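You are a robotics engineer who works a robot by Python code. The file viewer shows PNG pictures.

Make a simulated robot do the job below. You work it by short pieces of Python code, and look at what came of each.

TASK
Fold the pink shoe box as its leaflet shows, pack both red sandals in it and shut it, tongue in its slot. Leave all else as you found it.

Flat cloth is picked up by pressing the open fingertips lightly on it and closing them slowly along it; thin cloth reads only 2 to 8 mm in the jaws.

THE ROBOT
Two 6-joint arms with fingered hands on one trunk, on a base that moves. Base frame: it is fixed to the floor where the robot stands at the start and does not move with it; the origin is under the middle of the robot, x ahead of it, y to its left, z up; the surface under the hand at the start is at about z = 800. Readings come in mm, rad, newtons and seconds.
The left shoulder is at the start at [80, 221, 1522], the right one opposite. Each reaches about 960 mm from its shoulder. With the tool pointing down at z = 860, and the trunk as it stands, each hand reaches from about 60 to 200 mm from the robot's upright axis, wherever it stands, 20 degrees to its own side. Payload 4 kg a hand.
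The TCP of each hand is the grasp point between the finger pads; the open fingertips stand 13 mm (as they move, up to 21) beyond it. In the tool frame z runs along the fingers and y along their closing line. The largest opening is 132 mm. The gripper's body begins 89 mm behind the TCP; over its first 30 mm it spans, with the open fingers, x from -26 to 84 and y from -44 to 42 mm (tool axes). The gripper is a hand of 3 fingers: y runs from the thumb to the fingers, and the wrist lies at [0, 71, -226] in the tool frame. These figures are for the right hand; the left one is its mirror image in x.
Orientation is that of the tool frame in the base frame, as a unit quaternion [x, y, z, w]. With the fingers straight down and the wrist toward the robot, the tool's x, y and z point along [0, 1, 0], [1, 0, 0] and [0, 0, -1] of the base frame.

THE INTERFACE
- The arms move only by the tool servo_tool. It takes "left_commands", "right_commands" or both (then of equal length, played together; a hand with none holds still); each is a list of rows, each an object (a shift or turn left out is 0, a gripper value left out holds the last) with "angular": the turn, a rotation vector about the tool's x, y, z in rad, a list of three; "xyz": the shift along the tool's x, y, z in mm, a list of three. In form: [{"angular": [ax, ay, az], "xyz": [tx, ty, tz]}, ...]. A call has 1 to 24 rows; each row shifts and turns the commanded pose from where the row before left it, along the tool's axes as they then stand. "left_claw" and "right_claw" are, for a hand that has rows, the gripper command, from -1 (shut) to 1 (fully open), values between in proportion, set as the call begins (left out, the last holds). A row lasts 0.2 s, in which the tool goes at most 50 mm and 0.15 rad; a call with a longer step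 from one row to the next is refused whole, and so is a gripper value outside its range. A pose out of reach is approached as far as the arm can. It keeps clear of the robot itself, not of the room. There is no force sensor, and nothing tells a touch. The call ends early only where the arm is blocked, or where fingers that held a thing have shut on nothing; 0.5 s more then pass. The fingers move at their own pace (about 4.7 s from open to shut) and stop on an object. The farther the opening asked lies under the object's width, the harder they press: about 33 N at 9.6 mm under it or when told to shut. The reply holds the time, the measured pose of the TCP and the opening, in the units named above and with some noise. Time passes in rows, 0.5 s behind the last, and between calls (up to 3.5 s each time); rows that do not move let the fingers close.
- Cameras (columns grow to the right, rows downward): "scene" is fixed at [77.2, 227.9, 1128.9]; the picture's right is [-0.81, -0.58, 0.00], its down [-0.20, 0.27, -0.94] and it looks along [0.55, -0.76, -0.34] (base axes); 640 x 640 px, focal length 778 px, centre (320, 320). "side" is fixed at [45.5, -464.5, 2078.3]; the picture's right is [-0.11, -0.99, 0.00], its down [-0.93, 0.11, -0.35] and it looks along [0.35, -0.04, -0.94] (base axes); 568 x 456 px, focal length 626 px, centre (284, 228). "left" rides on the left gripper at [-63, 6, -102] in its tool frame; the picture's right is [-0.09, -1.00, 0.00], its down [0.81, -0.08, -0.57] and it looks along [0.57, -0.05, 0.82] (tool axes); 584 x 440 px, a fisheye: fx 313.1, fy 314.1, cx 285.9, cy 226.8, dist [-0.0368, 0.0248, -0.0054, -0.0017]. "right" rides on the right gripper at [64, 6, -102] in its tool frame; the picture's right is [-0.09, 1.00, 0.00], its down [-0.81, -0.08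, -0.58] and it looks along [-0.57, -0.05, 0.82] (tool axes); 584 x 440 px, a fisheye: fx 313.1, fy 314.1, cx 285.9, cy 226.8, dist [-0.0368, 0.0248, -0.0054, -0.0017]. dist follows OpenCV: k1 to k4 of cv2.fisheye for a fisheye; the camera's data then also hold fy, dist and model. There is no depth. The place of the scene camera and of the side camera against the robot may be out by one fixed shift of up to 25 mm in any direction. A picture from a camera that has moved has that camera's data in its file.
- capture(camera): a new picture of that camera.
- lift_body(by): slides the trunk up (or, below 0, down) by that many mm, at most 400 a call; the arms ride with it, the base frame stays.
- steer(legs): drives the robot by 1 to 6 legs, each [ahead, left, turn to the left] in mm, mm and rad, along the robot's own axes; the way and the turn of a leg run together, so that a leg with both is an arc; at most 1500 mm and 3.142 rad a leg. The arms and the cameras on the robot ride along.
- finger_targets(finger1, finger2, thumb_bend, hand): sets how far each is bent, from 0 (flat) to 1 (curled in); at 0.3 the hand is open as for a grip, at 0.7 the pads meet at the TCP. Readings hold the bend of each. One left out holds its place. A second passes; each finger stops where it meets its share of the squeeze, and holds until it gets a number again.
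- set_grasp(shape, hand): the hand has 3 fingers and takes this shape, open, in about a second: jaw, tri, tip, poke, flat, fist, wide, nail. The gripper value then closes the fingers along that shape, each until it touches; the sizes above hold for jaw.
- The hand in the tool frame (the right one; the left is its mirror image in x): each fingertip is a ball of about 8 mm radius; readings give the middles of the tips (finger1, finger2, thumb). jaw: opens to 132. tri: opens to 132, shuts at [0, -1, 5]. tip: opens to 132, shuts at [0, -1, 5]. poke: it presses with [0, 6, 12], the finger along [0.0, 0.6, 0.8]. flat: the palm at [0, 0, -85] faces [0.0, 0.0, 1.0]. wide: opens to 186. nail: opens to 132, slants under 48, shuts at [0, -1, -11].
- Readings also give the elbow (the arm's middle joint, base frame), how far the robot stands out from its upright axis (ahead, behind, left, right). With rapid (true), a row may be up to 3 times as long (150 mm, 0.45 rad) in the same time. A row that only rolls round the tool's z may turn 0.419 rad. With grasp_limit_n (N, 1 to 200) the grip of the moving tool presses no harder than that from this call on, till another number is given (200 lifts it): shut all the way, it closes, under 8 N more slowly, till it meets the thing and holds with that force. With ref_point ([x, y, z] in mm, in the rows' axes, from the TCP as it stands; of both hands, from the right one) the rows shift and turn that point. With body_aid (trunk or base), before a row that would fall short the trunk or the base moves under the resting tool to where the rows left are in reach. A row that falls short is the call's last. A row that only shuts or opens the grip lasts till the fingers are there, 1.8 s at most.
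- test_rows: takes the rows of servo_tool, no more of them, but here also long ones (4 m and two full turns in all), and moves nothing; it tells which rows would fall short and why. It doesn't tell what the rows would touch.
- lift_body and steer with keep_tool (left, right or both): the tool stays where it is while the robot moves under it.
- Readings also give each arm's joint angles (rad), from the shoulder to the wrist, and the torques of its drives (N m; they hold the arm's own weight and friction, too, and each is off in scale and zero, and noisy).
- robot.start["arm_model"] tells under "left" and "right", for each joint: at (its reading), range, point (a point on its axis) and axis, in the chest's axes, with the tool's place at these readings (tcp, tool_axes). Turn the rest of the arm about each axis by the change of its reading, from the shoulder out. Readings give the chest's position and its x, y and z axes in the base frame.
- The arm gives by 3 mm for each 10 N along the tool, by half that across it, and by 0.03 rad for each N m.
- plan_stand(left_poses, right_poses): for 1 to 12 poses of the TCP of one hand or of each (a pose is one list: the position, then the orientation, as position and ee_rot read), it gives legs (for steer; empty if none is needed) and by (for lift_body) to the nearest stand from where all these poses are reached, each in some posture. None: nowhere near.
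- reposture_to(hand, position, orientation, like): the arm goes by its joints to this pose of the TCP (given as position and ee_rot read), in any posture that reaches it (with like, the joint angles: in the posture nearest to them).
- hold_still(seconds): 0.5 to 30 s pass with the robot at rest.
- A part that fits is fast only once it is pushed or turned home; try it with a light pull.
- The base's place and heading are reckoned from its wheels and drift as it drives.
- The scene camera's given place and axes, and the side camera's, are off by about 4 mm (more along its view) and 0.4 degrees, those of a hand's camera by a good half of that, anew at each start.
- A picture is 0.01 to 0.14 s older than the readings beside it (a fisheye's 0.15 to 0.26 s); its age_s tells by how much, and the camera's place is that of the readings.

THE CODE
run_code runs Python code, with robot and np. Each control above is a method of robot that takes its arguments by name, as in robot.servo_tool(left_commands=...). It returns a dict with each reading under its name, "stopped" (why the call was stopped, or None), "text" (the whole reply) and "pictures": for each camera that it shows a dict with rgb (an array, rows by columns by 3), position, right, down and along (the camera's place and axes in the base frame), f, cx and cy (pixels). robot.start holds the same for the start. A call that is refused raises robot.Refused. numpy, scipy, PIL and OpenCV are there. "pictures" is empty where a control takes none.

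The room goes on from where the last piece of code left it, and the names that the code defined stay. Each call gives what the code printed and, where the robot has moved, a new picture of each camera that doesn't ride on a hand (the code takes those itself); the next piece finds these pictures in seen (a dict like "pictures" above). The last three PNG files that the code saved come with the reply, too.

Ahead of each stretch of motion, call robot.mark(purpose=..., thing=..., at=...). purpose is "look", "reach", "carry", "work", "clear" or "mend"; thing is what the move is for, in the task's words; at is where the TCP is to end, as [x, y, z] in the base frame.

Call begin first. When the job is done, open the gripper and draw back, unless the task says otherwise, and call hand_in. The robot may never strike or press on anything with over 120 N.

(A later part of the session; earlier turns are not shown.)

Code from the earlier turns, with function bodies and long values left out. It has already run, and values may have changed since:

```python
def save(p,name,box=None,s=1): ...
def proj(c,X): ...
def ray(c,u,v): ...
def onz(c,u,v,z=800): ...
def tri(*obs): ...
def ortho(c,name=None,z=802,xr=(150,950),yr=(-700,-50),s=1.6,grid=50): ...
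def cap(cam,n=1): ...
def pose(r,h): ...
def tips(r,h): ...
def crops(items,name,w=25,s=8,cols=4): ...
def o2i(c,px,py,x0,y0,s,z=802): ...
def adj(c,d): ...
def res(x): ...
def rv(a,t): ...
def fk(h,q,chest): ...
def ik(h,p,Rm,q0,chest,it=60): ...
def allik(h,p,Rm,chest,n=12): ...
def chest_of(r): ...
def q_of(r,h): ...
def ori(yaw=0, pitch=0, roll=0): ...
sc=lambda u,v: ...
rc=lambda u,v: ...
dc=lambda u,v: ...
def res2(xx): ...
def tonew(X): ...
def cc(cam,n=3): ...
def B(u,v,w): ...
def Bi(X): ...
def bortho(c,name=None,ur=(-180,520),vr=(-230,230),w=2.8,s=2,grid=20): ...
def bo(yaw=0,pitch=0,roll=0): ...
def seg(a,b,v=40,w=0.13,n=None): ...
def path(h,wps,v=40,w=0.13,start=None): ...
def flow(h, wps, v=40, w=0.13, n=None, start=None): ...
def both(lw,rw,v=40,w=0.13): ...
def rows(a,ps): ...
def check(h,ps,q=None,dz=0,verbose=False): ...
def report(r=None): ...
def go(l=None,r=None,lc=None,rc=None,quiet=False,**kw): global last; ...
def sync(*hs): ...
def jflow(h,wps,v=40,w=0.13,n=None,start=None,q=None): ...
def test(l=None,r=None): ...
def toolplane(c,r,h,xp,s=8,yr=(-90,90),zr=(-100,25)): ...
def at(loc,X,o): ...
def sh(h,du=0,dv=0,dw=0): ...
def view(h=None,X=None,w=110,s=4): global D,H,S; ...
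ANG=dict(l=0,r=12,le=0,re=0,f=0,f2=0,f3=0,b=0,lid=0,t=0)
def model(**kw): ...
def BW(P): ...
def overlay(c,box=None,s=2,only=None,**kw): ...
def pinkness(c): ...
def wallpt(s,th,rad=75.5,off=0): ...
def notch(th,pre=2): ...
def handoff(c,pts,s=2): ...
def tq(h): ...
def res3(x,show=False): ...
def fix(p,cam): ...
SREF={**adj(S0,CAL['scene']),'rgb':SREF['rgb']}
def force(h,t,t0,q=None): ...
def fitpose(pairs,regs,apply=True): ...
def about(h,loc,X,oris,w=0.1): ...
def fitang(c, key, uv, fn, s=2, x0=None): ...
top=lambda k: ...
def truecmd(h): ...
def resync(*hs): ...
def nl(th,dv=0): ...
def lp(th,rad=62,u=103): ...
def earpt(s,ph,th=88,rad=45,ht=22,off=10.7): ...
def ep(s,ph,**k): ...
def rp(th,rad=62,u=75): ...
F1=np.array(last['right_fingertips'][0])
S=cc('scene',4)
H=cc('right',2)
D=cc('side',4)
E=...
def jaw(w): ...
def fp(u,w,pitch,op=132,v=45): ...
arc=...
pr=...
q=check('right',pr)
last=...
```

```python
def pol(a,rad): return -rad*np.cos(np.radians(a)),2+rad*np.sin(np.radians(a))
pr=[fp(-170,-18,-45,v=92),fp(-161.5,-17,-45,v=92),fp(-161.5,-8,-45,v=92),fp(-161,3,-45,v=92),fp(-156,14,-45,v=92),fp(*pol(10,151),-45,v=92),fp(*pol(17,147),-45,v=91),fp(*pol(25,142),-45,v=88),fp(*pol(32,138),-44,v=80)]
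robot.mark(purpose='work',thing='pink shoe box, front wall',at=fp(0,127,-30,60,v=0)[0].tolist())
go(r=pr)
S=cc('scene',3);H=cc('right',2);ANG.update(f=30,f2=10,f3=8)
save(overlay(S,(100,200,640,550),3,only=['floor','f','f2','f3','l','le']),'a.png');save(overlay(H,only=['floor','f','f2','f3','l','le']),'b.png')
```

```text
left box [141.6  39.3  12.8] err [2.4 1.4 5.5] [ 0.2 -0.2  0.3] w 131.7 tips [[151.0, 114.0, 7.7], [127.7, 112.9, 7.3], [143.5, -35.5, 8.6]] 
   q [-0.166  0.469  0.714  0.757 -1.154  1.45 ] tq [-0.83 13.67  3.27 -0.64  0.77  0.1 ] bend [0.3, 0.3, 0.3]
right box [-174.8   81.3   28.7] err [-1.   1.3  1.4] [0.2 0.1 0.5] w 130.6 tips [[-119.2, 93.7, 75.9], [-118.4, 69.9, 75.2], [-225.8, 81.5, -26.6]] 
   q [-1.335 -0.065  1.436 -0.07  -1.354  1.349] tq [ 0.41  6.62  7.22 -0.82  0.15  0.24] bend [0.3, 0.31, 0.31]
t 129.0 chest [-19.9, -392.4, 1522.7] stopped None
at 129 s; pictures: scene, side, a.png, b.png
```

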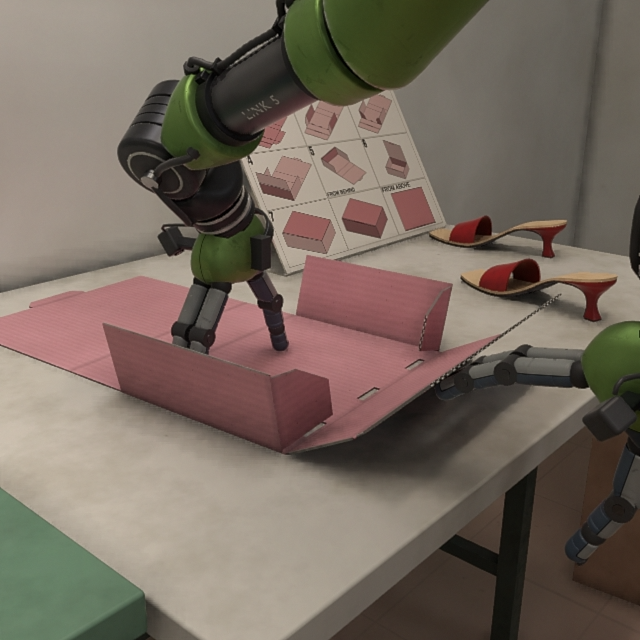

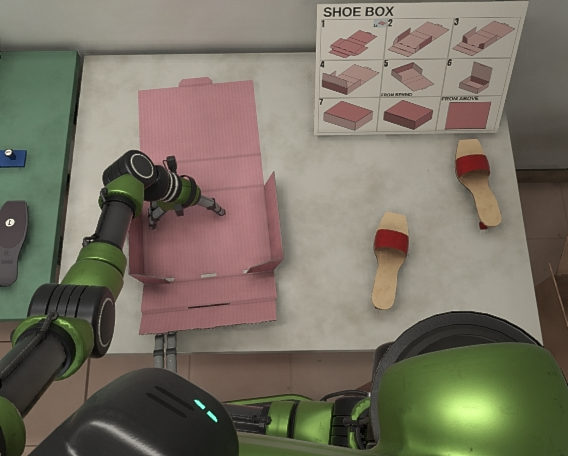

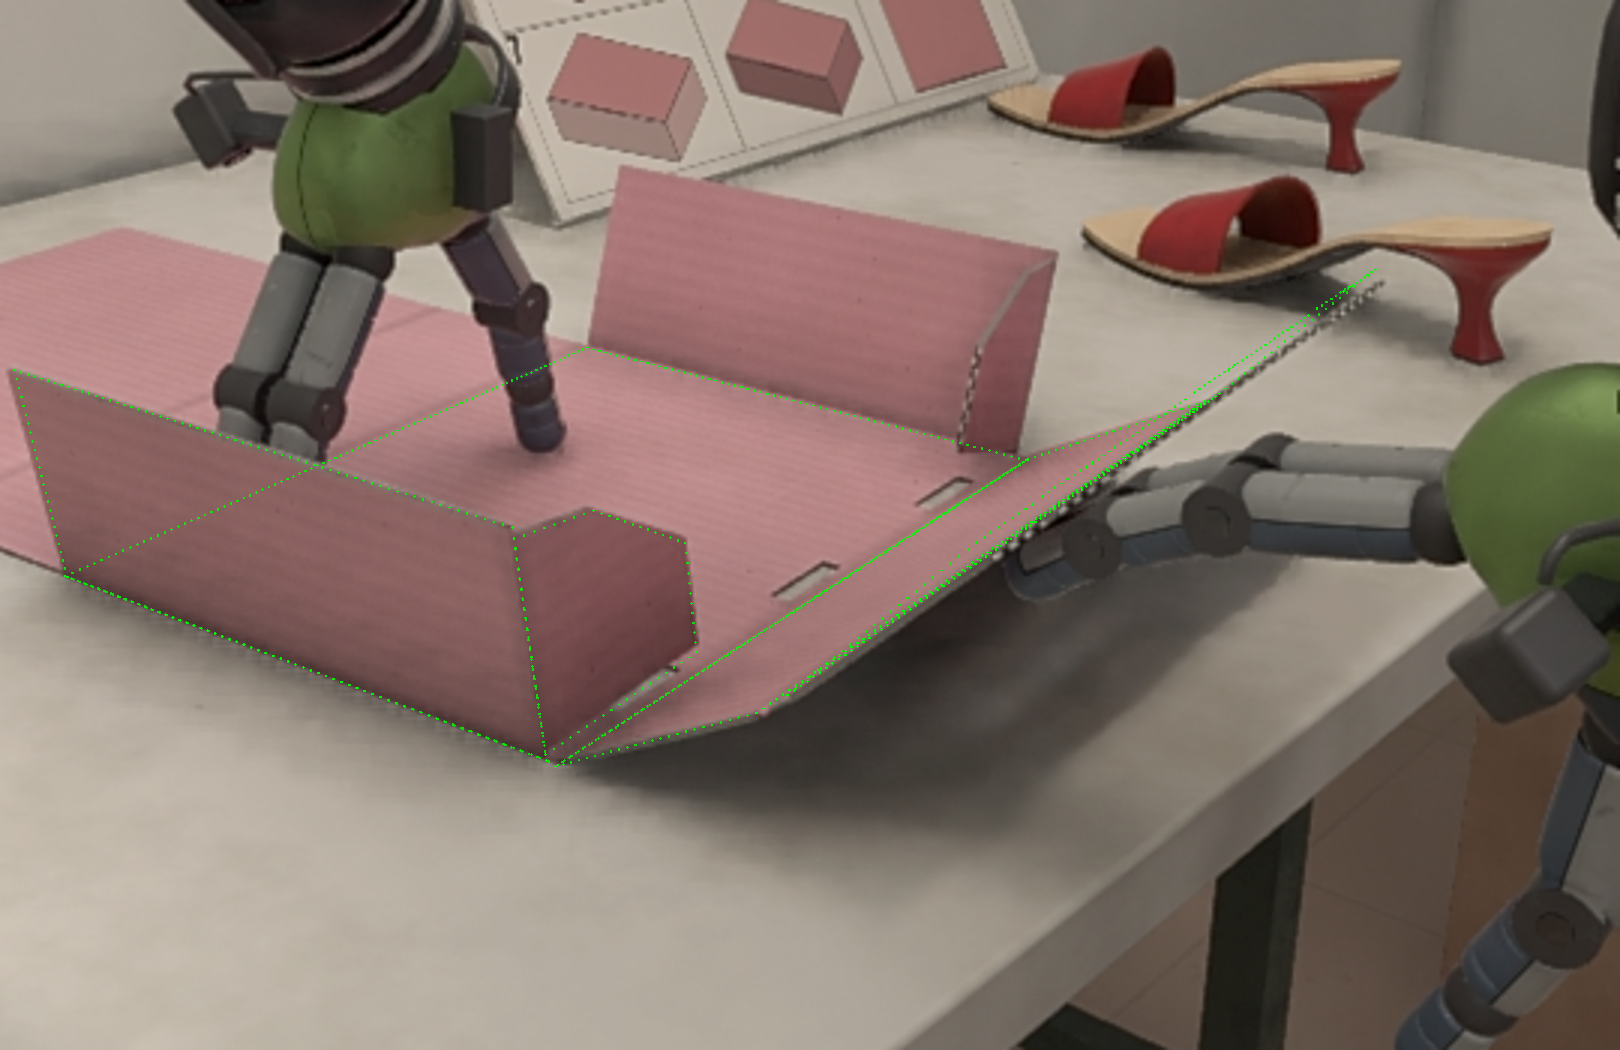

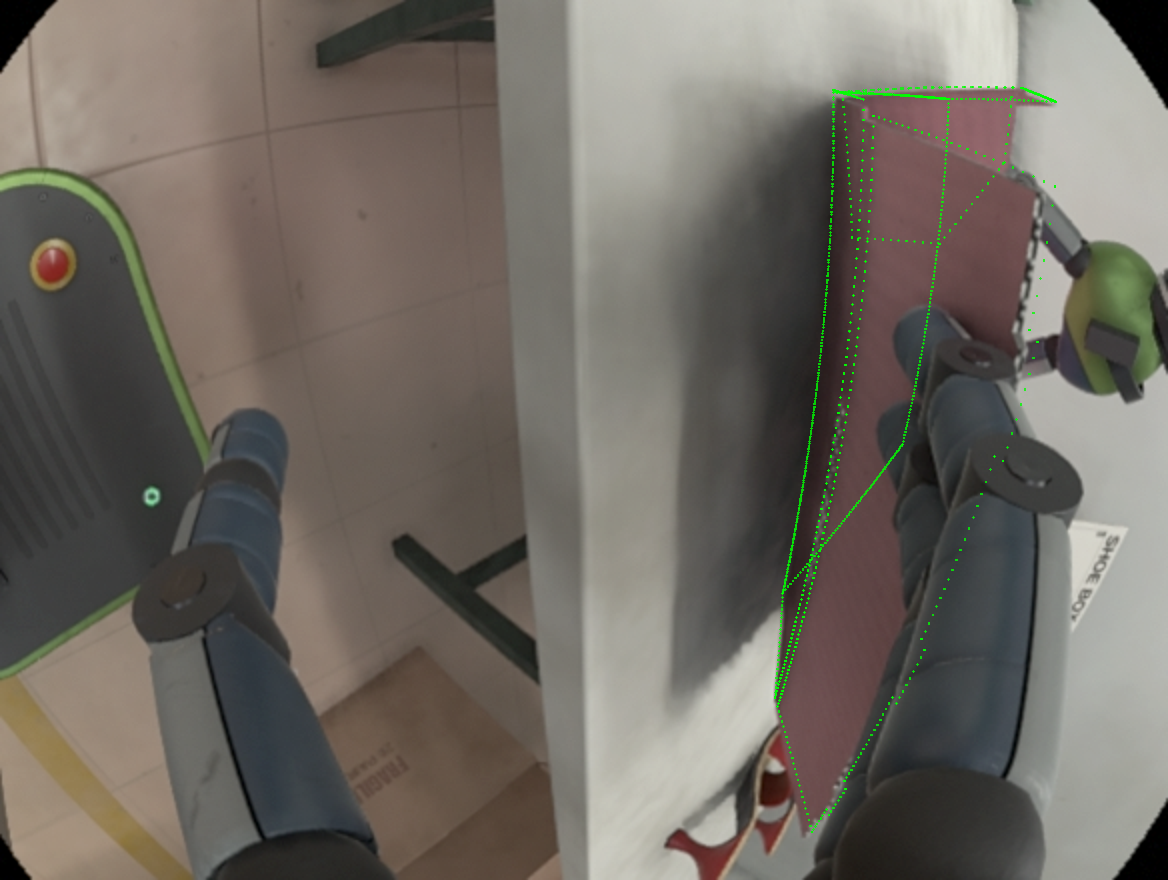

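```python
pr=[]
for i in range(1,14):
    a=32+58*i/13
    pr.append(fp(*pol(a,np.interp(a,[32,47,60,90],[138,133,130,126])),np.interp(a,[32,60,90],[-44,-36,-29]),132-72*i/13,v=np.interp(a,[32,45,62,90],[80,50,15,5])))
check('right',pr)
if test(r=pr):
    go(r=pr,rc=60);print(last['right_fingertips'])
    S=cc('scene',3);H=cc('right',2);ANG.update(f=82,f2=20,f3=15)
    save(overlay(S,(100,170,640,520),3,only=['floor','f','f2','f3','l','le']),'a.png');save(overlay(H,only=['floor','f','f2','f3','l','le']),'b.png')
    L=cc('left',2);save(overlay(L,only=['floor','f','f2','f3','re','le']),'c.png')
```

```text
right 13 bad [] 
  min [-1.28 -0.17  1.5  -0.04 -1.83  0.77] max [-0.74 -0.02  1.77  0.14 -1.39  1.29] end [-0.74 -0.02  1.71  0.14 -1.83  0.77] step [0.06 0.03 0.06 0.02 0.05 0.05]
every row is in reach
left box [141.6  39.2  12.8] err [2.4 1.3 5.5] [ 0.2 -0.2  0.3] w 131.6 tips [[151.0, 113.9, 7.7], [127.7, 112.8, 7.3], [143.5, -35.6, 8.6]] 
   q [-0.166  0.468  0.717  0.757 -1.154  1.452] tq [-0.38 14.6   2.78 -0.4   0.44  0.04] bend [0.3, 0.3, 0.3]
right box [-39.3   6.1 122.3] err [-0.2  1.1  2.2] [-0.1 -0.2  0.2] w 60.1 tips [[-3.9, 17.4, 136.7], [-3.5, -5.3, 136.6], [-72.1, 5.6, 100.8]] 
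   q [-0.761 -0.019  1.724  0.131 -1.84   0.789] tq [ 0.32  7.82  7.19 -0.37  0.36  0.18] bend [0.52, 0.52, 0.52]
t 132.3 chest [-19.5, -392.7, 1522.7] stopped None
[[11.1, 38.0, 4.7], [-11.6, 38.2, 5.0], [-0.4, -39.1, 2.8]]
at 132 s; pictures: scene, side, a.png, b.png, c.png
```

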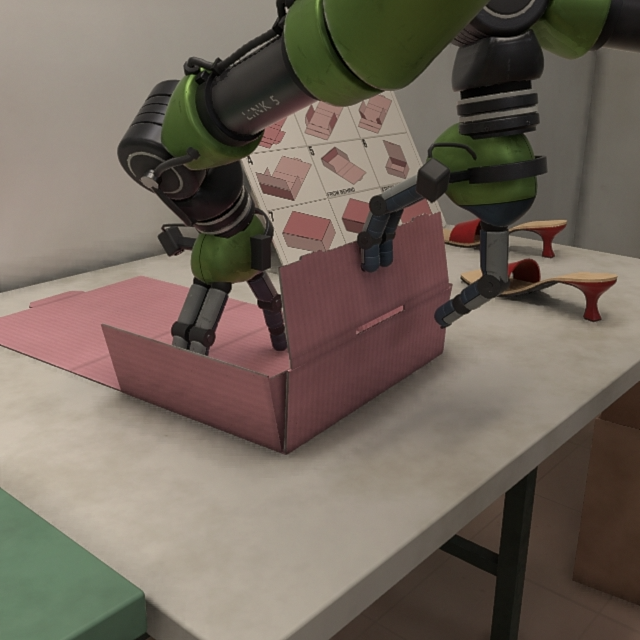

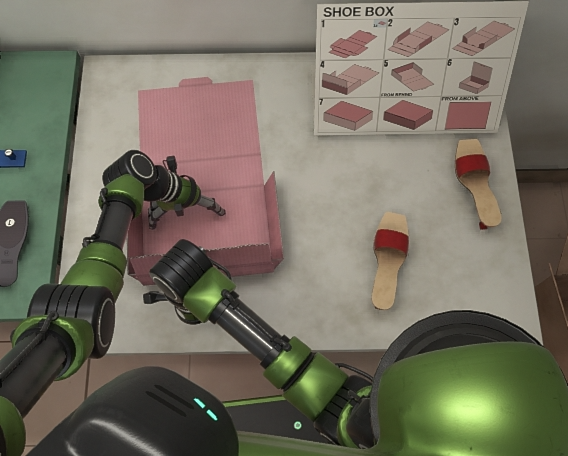

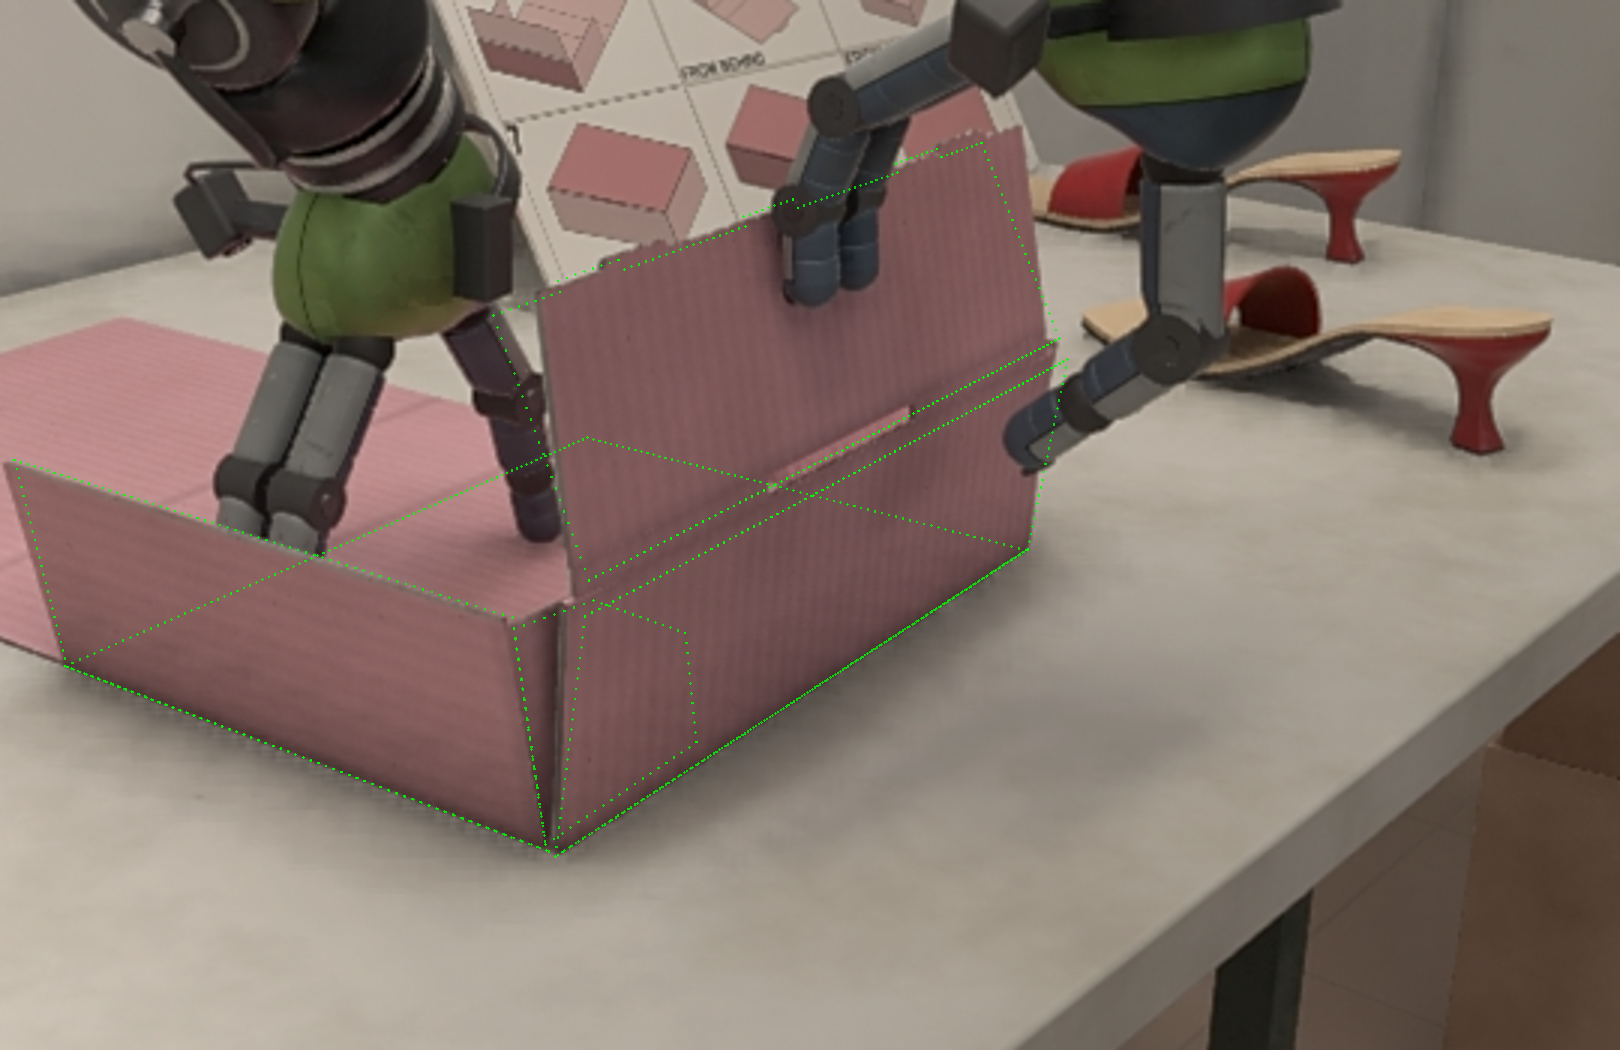

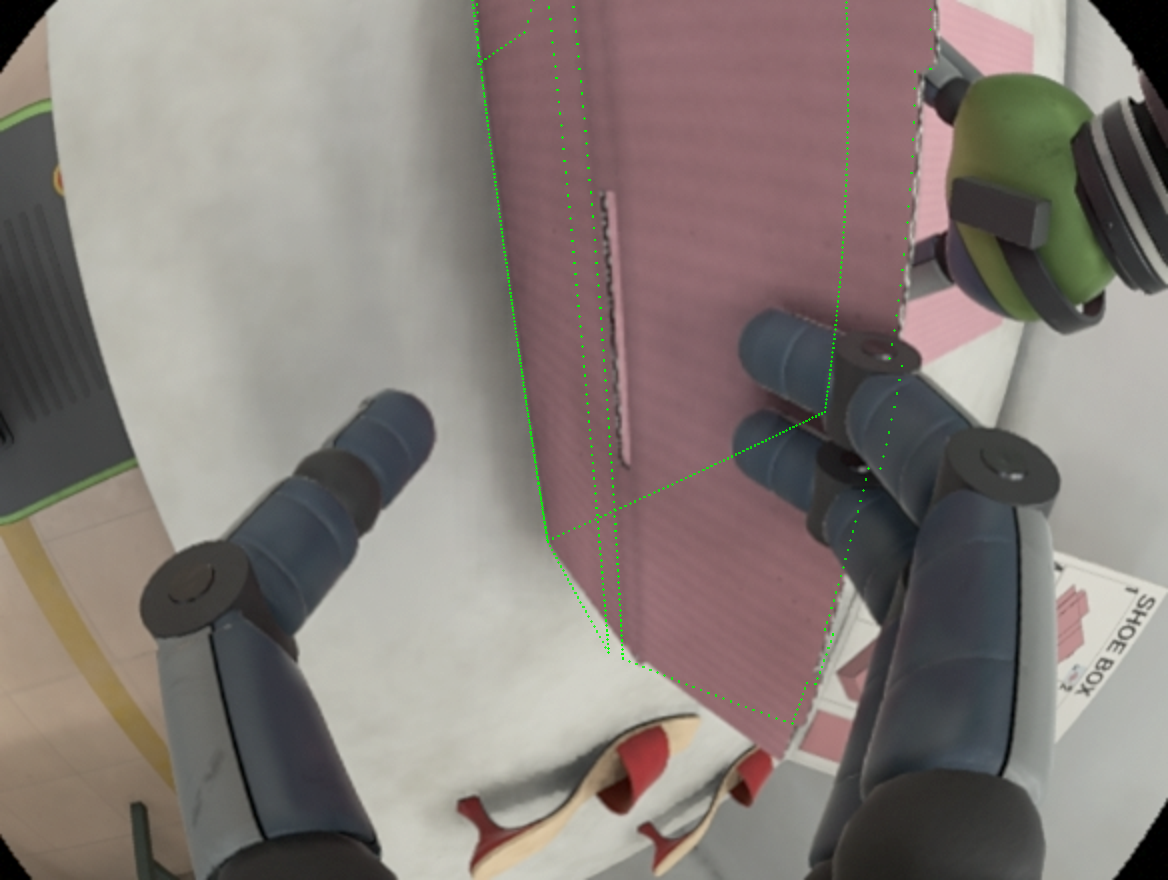

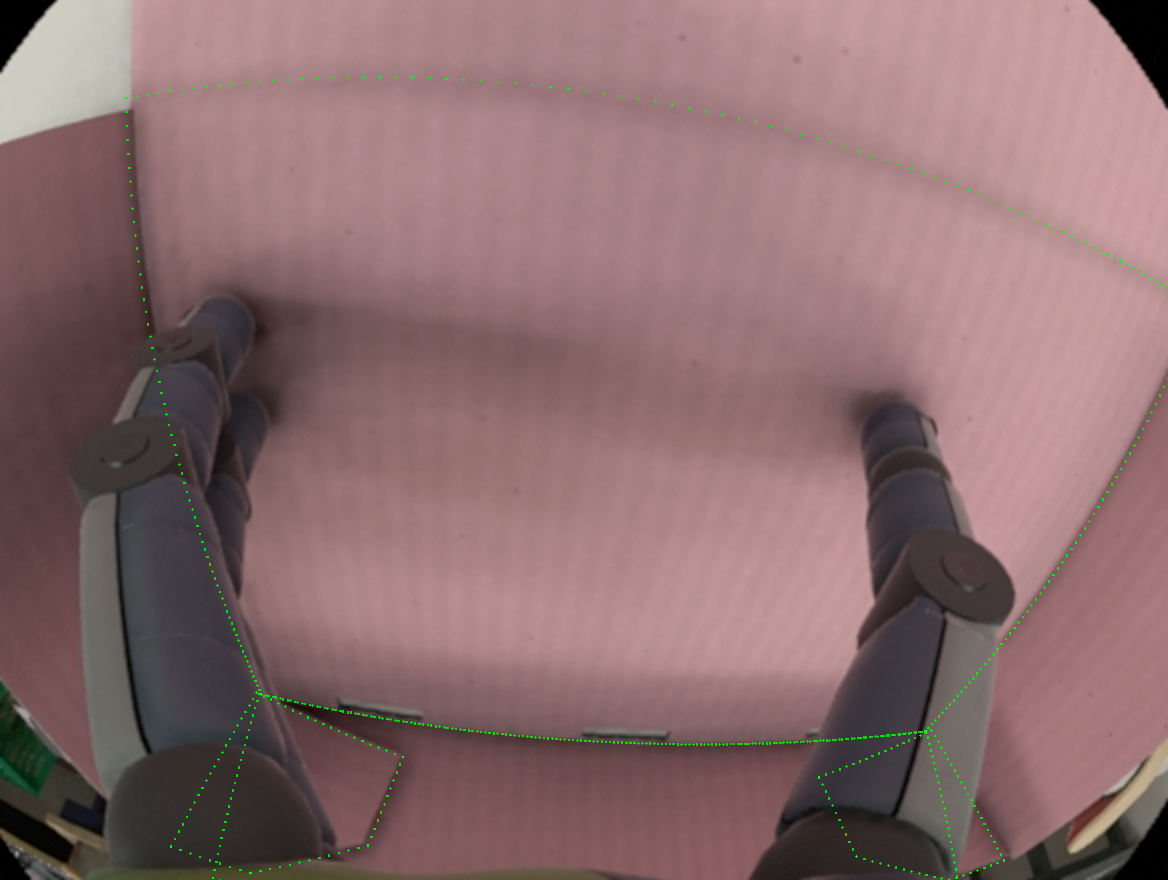

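```python
def jaw(w): return np.array([0,w/2+8,4.8])
resync('right');TR=tq('right');TL2=tq('left')
pr=[fp(u,w,p,60,v=5) for u,w,p in((5,135,-28),(14,134,-27),(24,131,-26),(33,126,-25),(42,119,-24),(49,112,-22),(55,103,-21),(59,94,-19))]
check('right',pr)
def look(only=('floor','f','f2','f3','l','le','r'),hand='right',box=(60,170,600,520)):
    global S,H,D,L
    S=cc('scene',3);H=cc(hand,2);D=cc('side',3);L=cc('left' if hand=='right' else 'right',2)
    save(overlay(S,box,2.6,only=only),'a.png');save(np.hstack([overlay(H,s=1.6,only=only),overlay(L,s=1.6,only=only)]),'b.png')
if test(r=pr):
    go(r=pr);print(force('right',tq('right'),TR),force('left',tq('left'),TL2))
    ANG.update(f=91,f2=45,f3=40);look()
```

```text
right cmd-mine [ 0.3  1.4 -0.1] meas-cmd [-0.5 -0.3  2.2]
right 8 bad [] 
  min [-0.72  0.01  1.36  0.15 -1.87  0.63] max [-0.59  0.2   1.69  0.21 -1.85  0.76] end [-0.59  0.2   1.36  0.21 -1.86  0.63] step [0.02 0.03 0.06 0.02 0.01 0.02]
every row is in reach
left box [141.7  39.2  13.1] err [2.5 1.3 5.8] [ 0.2 -0.2  0.3] w 132.0 tips [[151.1, 113.9, 8.0], [127.3, 113.2, 6.9], [143.6, -35.6, 8.9]] 
   q [-0.166  0.466  0.719  0.757 -1.155  1.454] tq [ 0.   13.59  2.3  -0.62  0.6   0.01] bend [0.3, 0.3, 0.3]
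right box [20.8  3.2 89.3] err [-0.7 -1.7  3.1] [ 0.1 -0.5  0.3] w 60.7 tips [[58.1, 14.6, 97.6], [59.2, -8.9, 97.1], [-15.1, 2.7, 73.6]] 
   q [-0.602  0.19   1.389  0.209 -1.873  0.637] tq [ 0.83 10.66  5.61 -0.01  0.05  0.11] bend [0.52, 0.51, 0.52]
t 134.5 chest [-19.6, -393.6, 1521.7] stopped None
[-0.2 -0.5  0.1] [-0.5 -0.5  2.3]
at 135 s; pictures: scene, side, a.png, b.png
```

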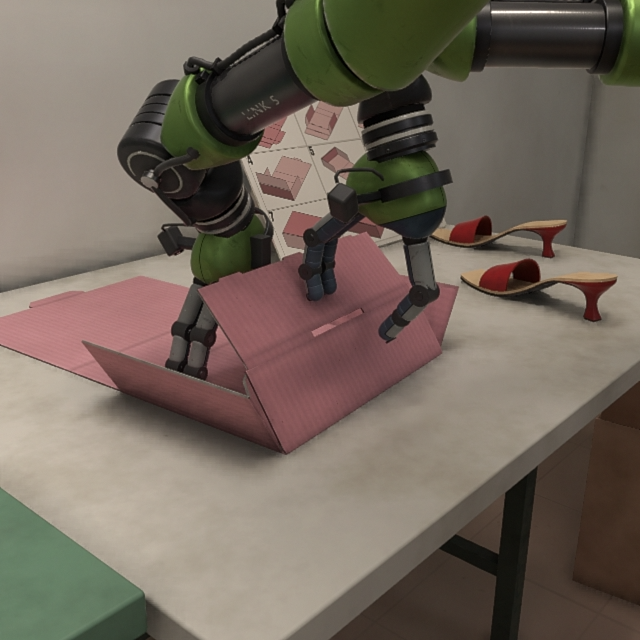

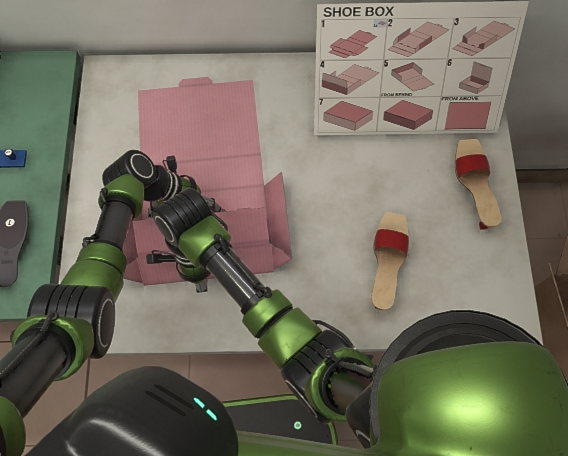

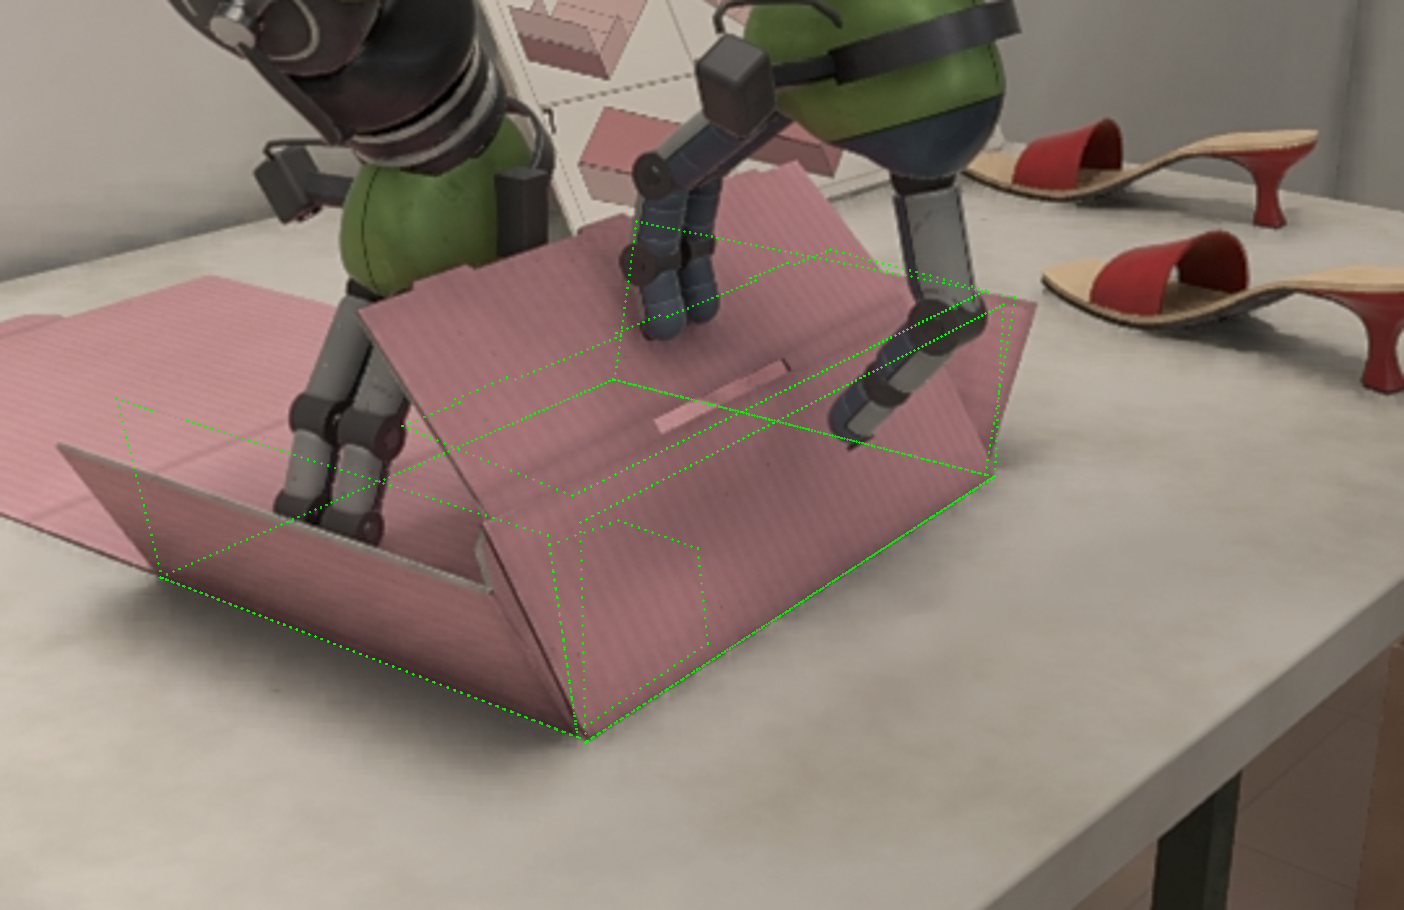

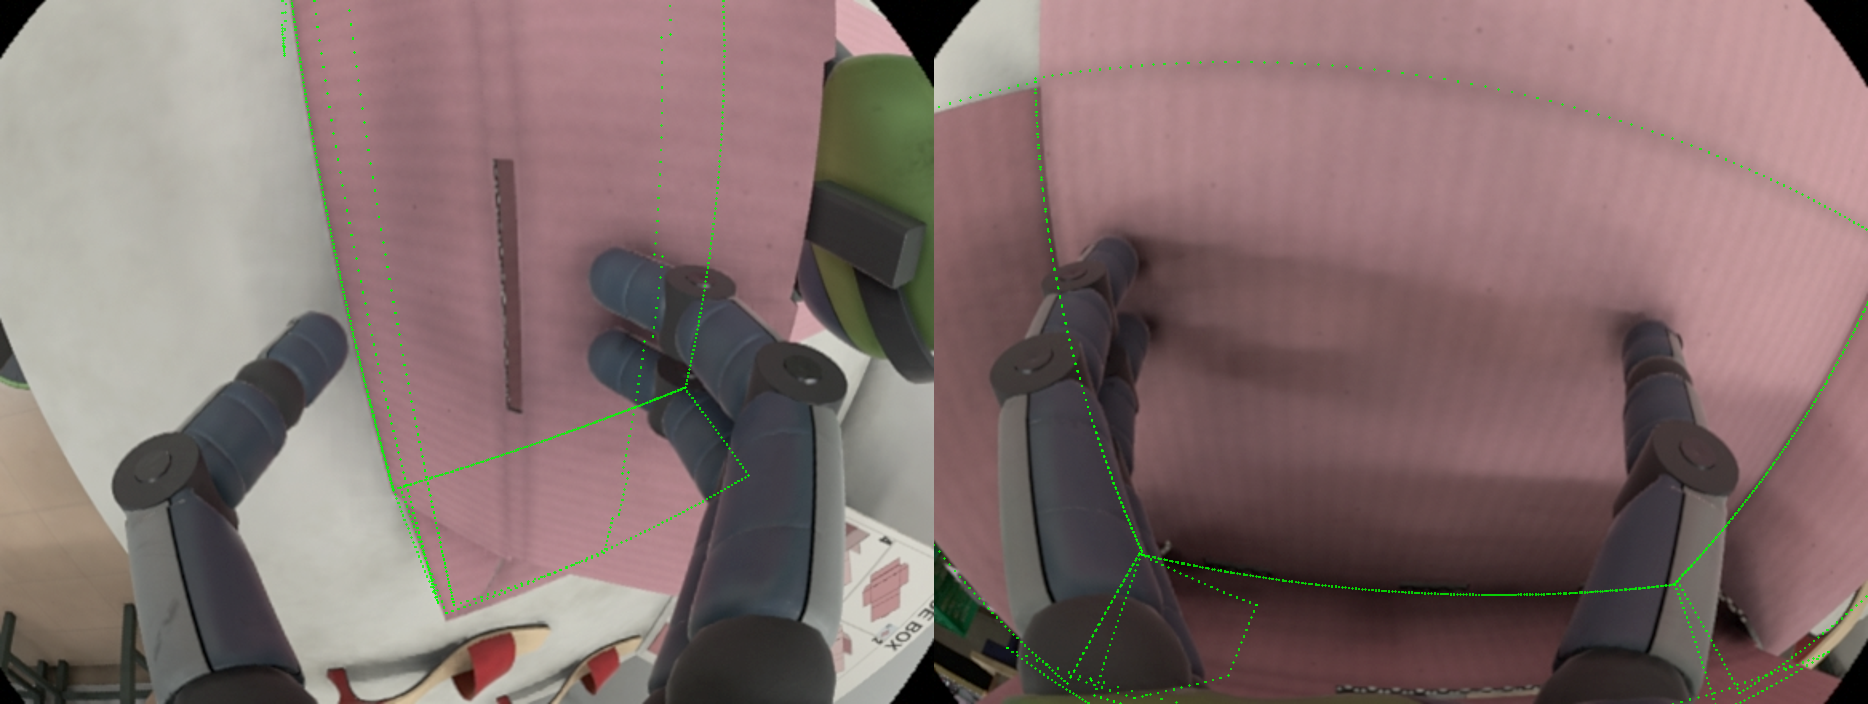

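```python
last=robot.hold_still(seconds=5)
pr=[fp(u,w,p,60,v=v) for u,w,p,v in((48,107,-21,8),(32,121,-24,15),(12,131,-27,25),(-10,133,-29,38),(-32,130,-31,50),(-45,126,-32,55))]
robot.mark(purpose='mend',thing='pink shoe box, front wall',at=pr[-1][0].tolist())
go(r=pr);ANG.update(f=75,f2=0,f3=0);look()
```

```text
left box [142.7  37.7  13.5] err [ 3.5 -0.2  6.2] [ 0.2 -0.2  0.3] w 131.9 tips [[152.1, 112.4, 8.4], [128.3, 110.5, 8.4], [144.6, -37.1, 9.3]] 
   q [-0.166  0.468  0.716  0.757 -1.154  1.452] tq [-0.36 13.7   3.38 -0.66  0.51  0.02] bend [0.3, 0.3, 0.3]
right box [-79.8  52.8 110.2] err [-0.  -2.2  0.3] [-0.2 -0.2 -0.1] w 60.5 tips [[-44.3, 64.8, 125.7], [-45.1, 40.6, 126.4], [-111.4, 52.4, 87.0]] 
   q [-0.946 -0.016  1.677  0.112 -1.744  0.967] tq [0.62 7.19 7.24 0.07 0.21 0.03] bend [0.52, 0.52, 0.52]
t 141.2 chest [-19.6, -393.7, 1521.7] stopped None
at 141 s; pictures: scene, side, a.png, b.png
```

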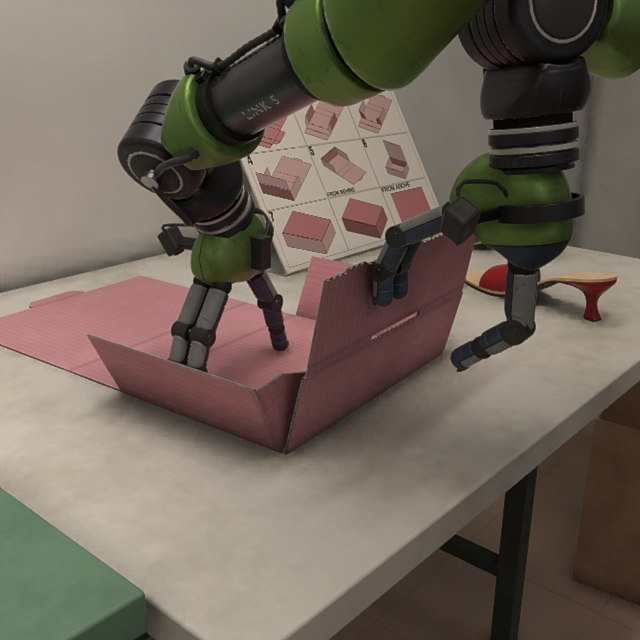

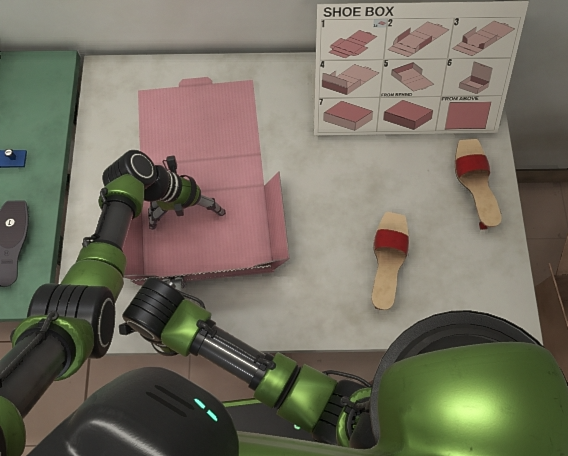

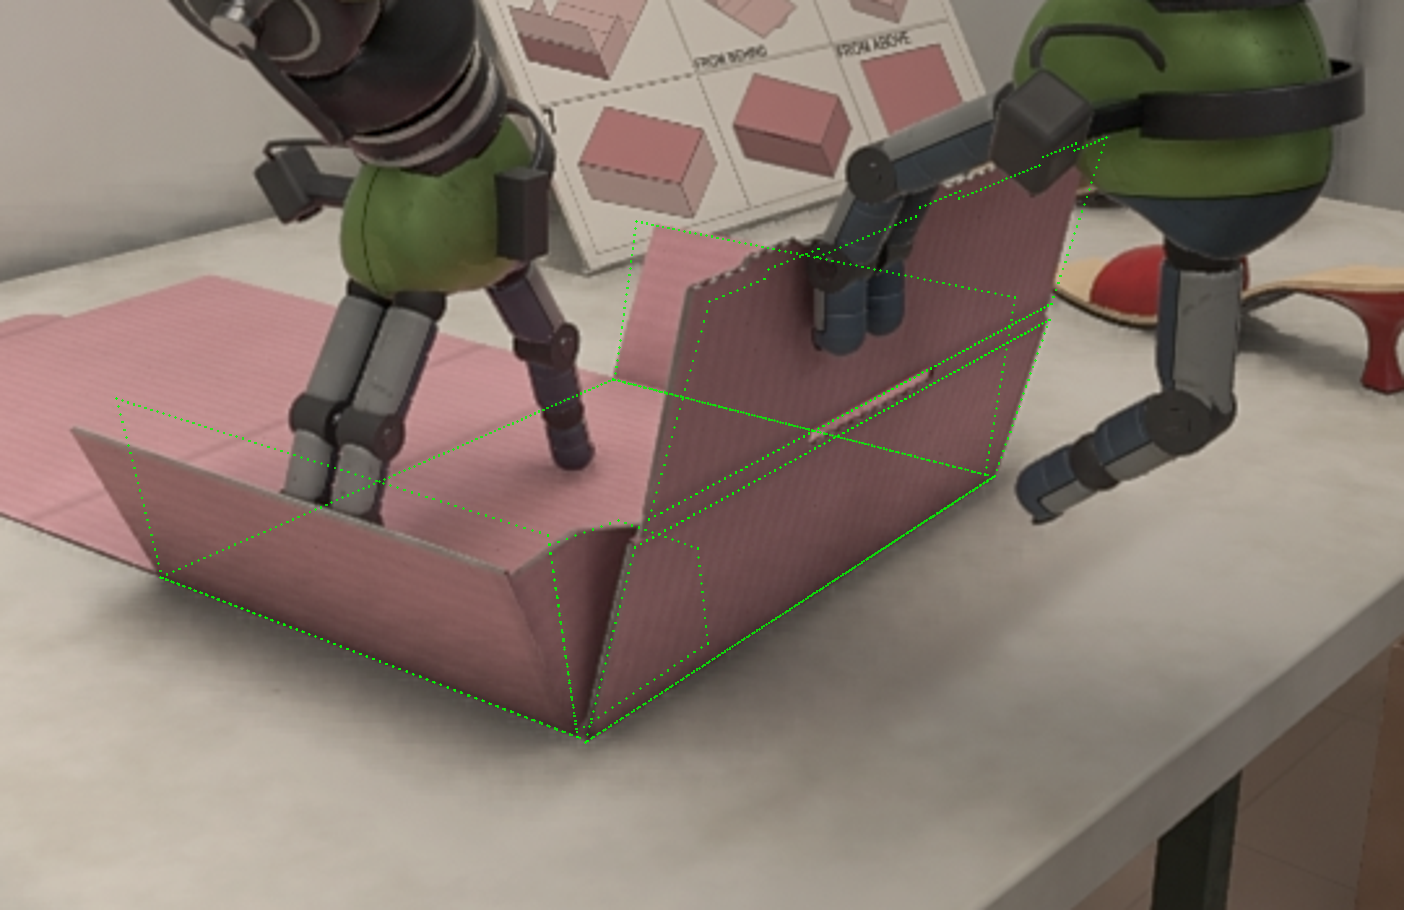

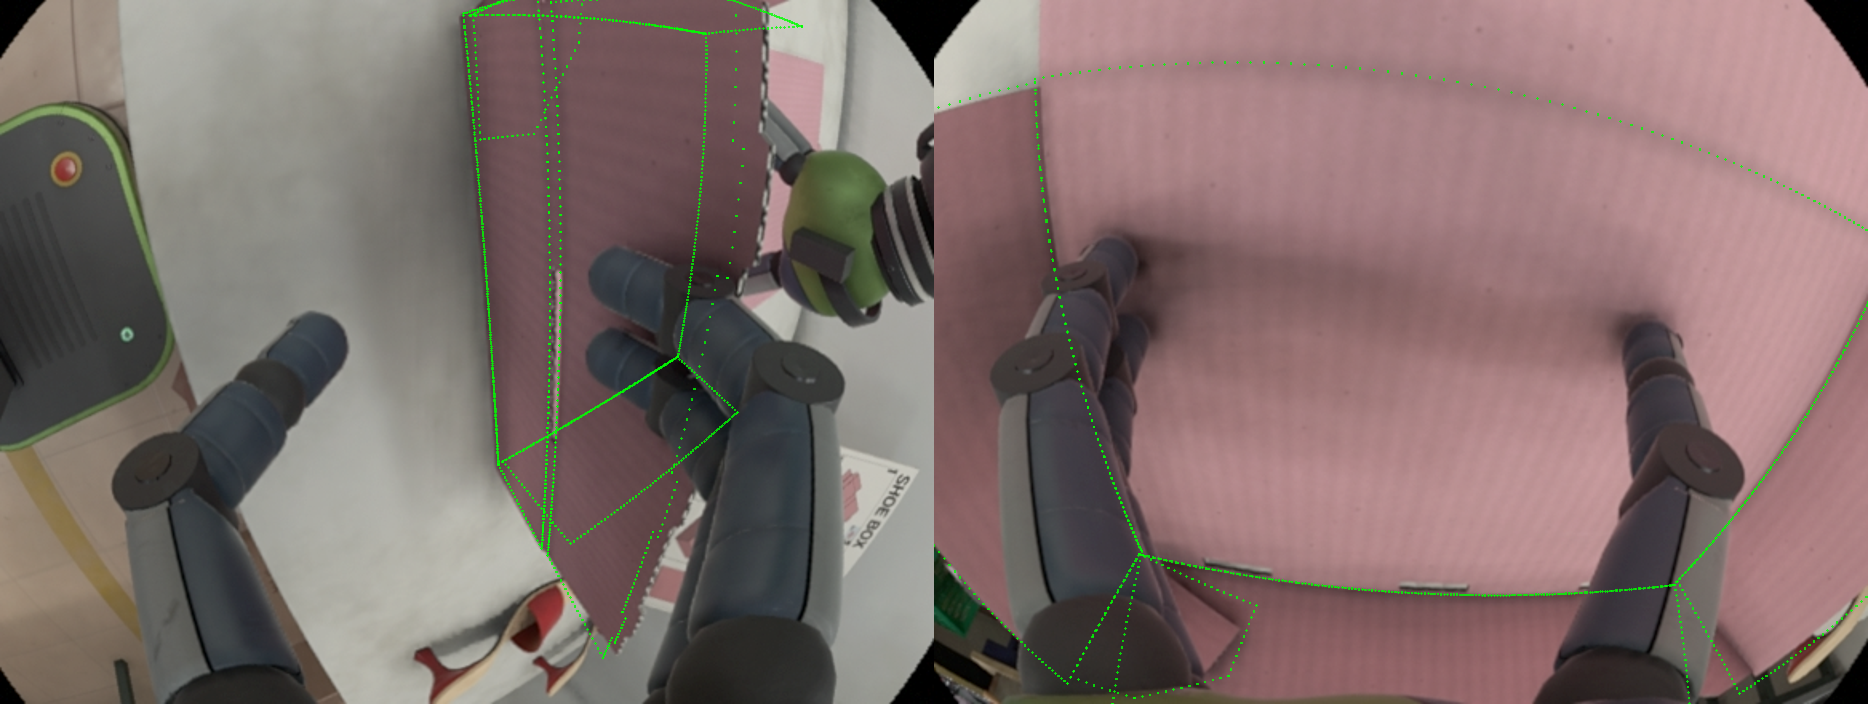

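```python
ANG['l']=fitang(S,'l',(60*2.6+300,170*2.6+502),top('l'),s=2.6,x0=60);ANG['r']=60;print(ANG['l'])
resync('left','right');TH=np.array([0,-75,4.3]);oL=bo(90,-10)
pl=flow('left',[(B(141,38,45),bo(90,-2)),(B(140,70,88),bo(90,-8)),at(TH,B(138,52,66),oL),at(TH,B(137,58,40),oL),at(TH,B(137,58,16),oL)],v=30)
pl+=[at(TH,B(137,58,w),oL) for w in(11,7,4)]
check('left',pl)
if test(pl):
    robot.mark(purpose='reach',thing='pink shoe box, left side wall',at=pl[-1][0].tolist())
    go(pl)
    robot.mark(purpose='work',thing='pink shoe box, left side wall',at=pl[-1][0].tolist())
    last=robot.finger_targets(finger1=0.62,finger2=0.62,hand='left');report();print(last['left_fingertips'])
    ANG['l']=88;look(box=(0,170,540,520))
```

```text
65.9
left cmd-mine [ 0.8  0.2 -0.2] meas-cmd [ 2.8 -0.3  6.4]
right cmd-mine [-0.1 -0.3 -0.4] meas-cmd [ 0.1 -1.8  0.7]
left 10 bad [] 
  min [-0.19  0.36  0.82  0.53 -1.46  1.46] max [-0.06  0.45  1.13  0.71 -1.23  1.66] end [-0.06  0.42  0.84  0.55 -1.28  1.46] step [0.05 0.04 0.16 0.07 0.09 0.09]
every row is in reach
left box [137.9 130.5  24.7] err [ 0.9 -0.6  3.4] [-0.9 -0.1  0.2] w 132.0 tips [[149.5, 204.7, 31.1], [125.6, 203.6, 31.0], [137.6, 55.1, 9.1]] 
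   q [-0.054  0.393  0.901  0.56  -1.306  1.466] tq [-0.47 15.31  4.22 -0.23  0.76 -0.13] bend [0.3, 0.3, 0.28]
right box [-79.8  53.8 109.6] err [ 0.1 -0.8  0.1] [-0.2 -0.   0. ] w 60.6 tips [[-44.3, 65.9, 125.0], [-45.0, 41.7, 125.7], [-111.5, 53.3, 86.5]] 
   q [-0.946 -0.016  1.676  0.113 -1.742  0.965] tq [ 0.58  7.98  6.61 -0.04  0.17  0.05] bend [0.52, 0.52, 0.52]
t 143.6 chest [-18.1, -392.4, 1521.5] stopped None
left box [138.1 130.5  24.4] err [ 1.1 -0.6  3.1] [-1.3 -0.1  0.1] w 80.9 tips [[149.9, 150.0, 22.3], [126.2, 150.6, 22.1], [137.7, 55.0, 9.3]] 
   q [-0.052  0.394  0.899  0.564 -1.309  1.463] tq [-0.51 15.3   4.94  0.    0.94 -0.09] bend [0.63, 0.63, 0.28]
right box [-79.3  53.7 109.5] err [ 0.6 -0.9 -0. ] [-0.2 -0.   0. ] w 60.6 tips [[-43.8, 65.8, 124.9], [-44.5, 41.6, 125.6], [-111.0, 53.3, 86.4]] 
   q [-0.944 -0.016  1.676  0.113 -1.742  0.965] tq [ 0.    7.56  7.31 -0.06  0.17  0.15] bend [0.52, 0.52, 0.52]
t 145.0 chest [-17.7, -392.5, 1521.3] stopped None
[[-11.8, 19.0, 5.1], [11.9, 19.6, 5.3], [0.5, -76.9, 3.5]]
at 145 s; pictures: scene, side, a.png, b.png
```

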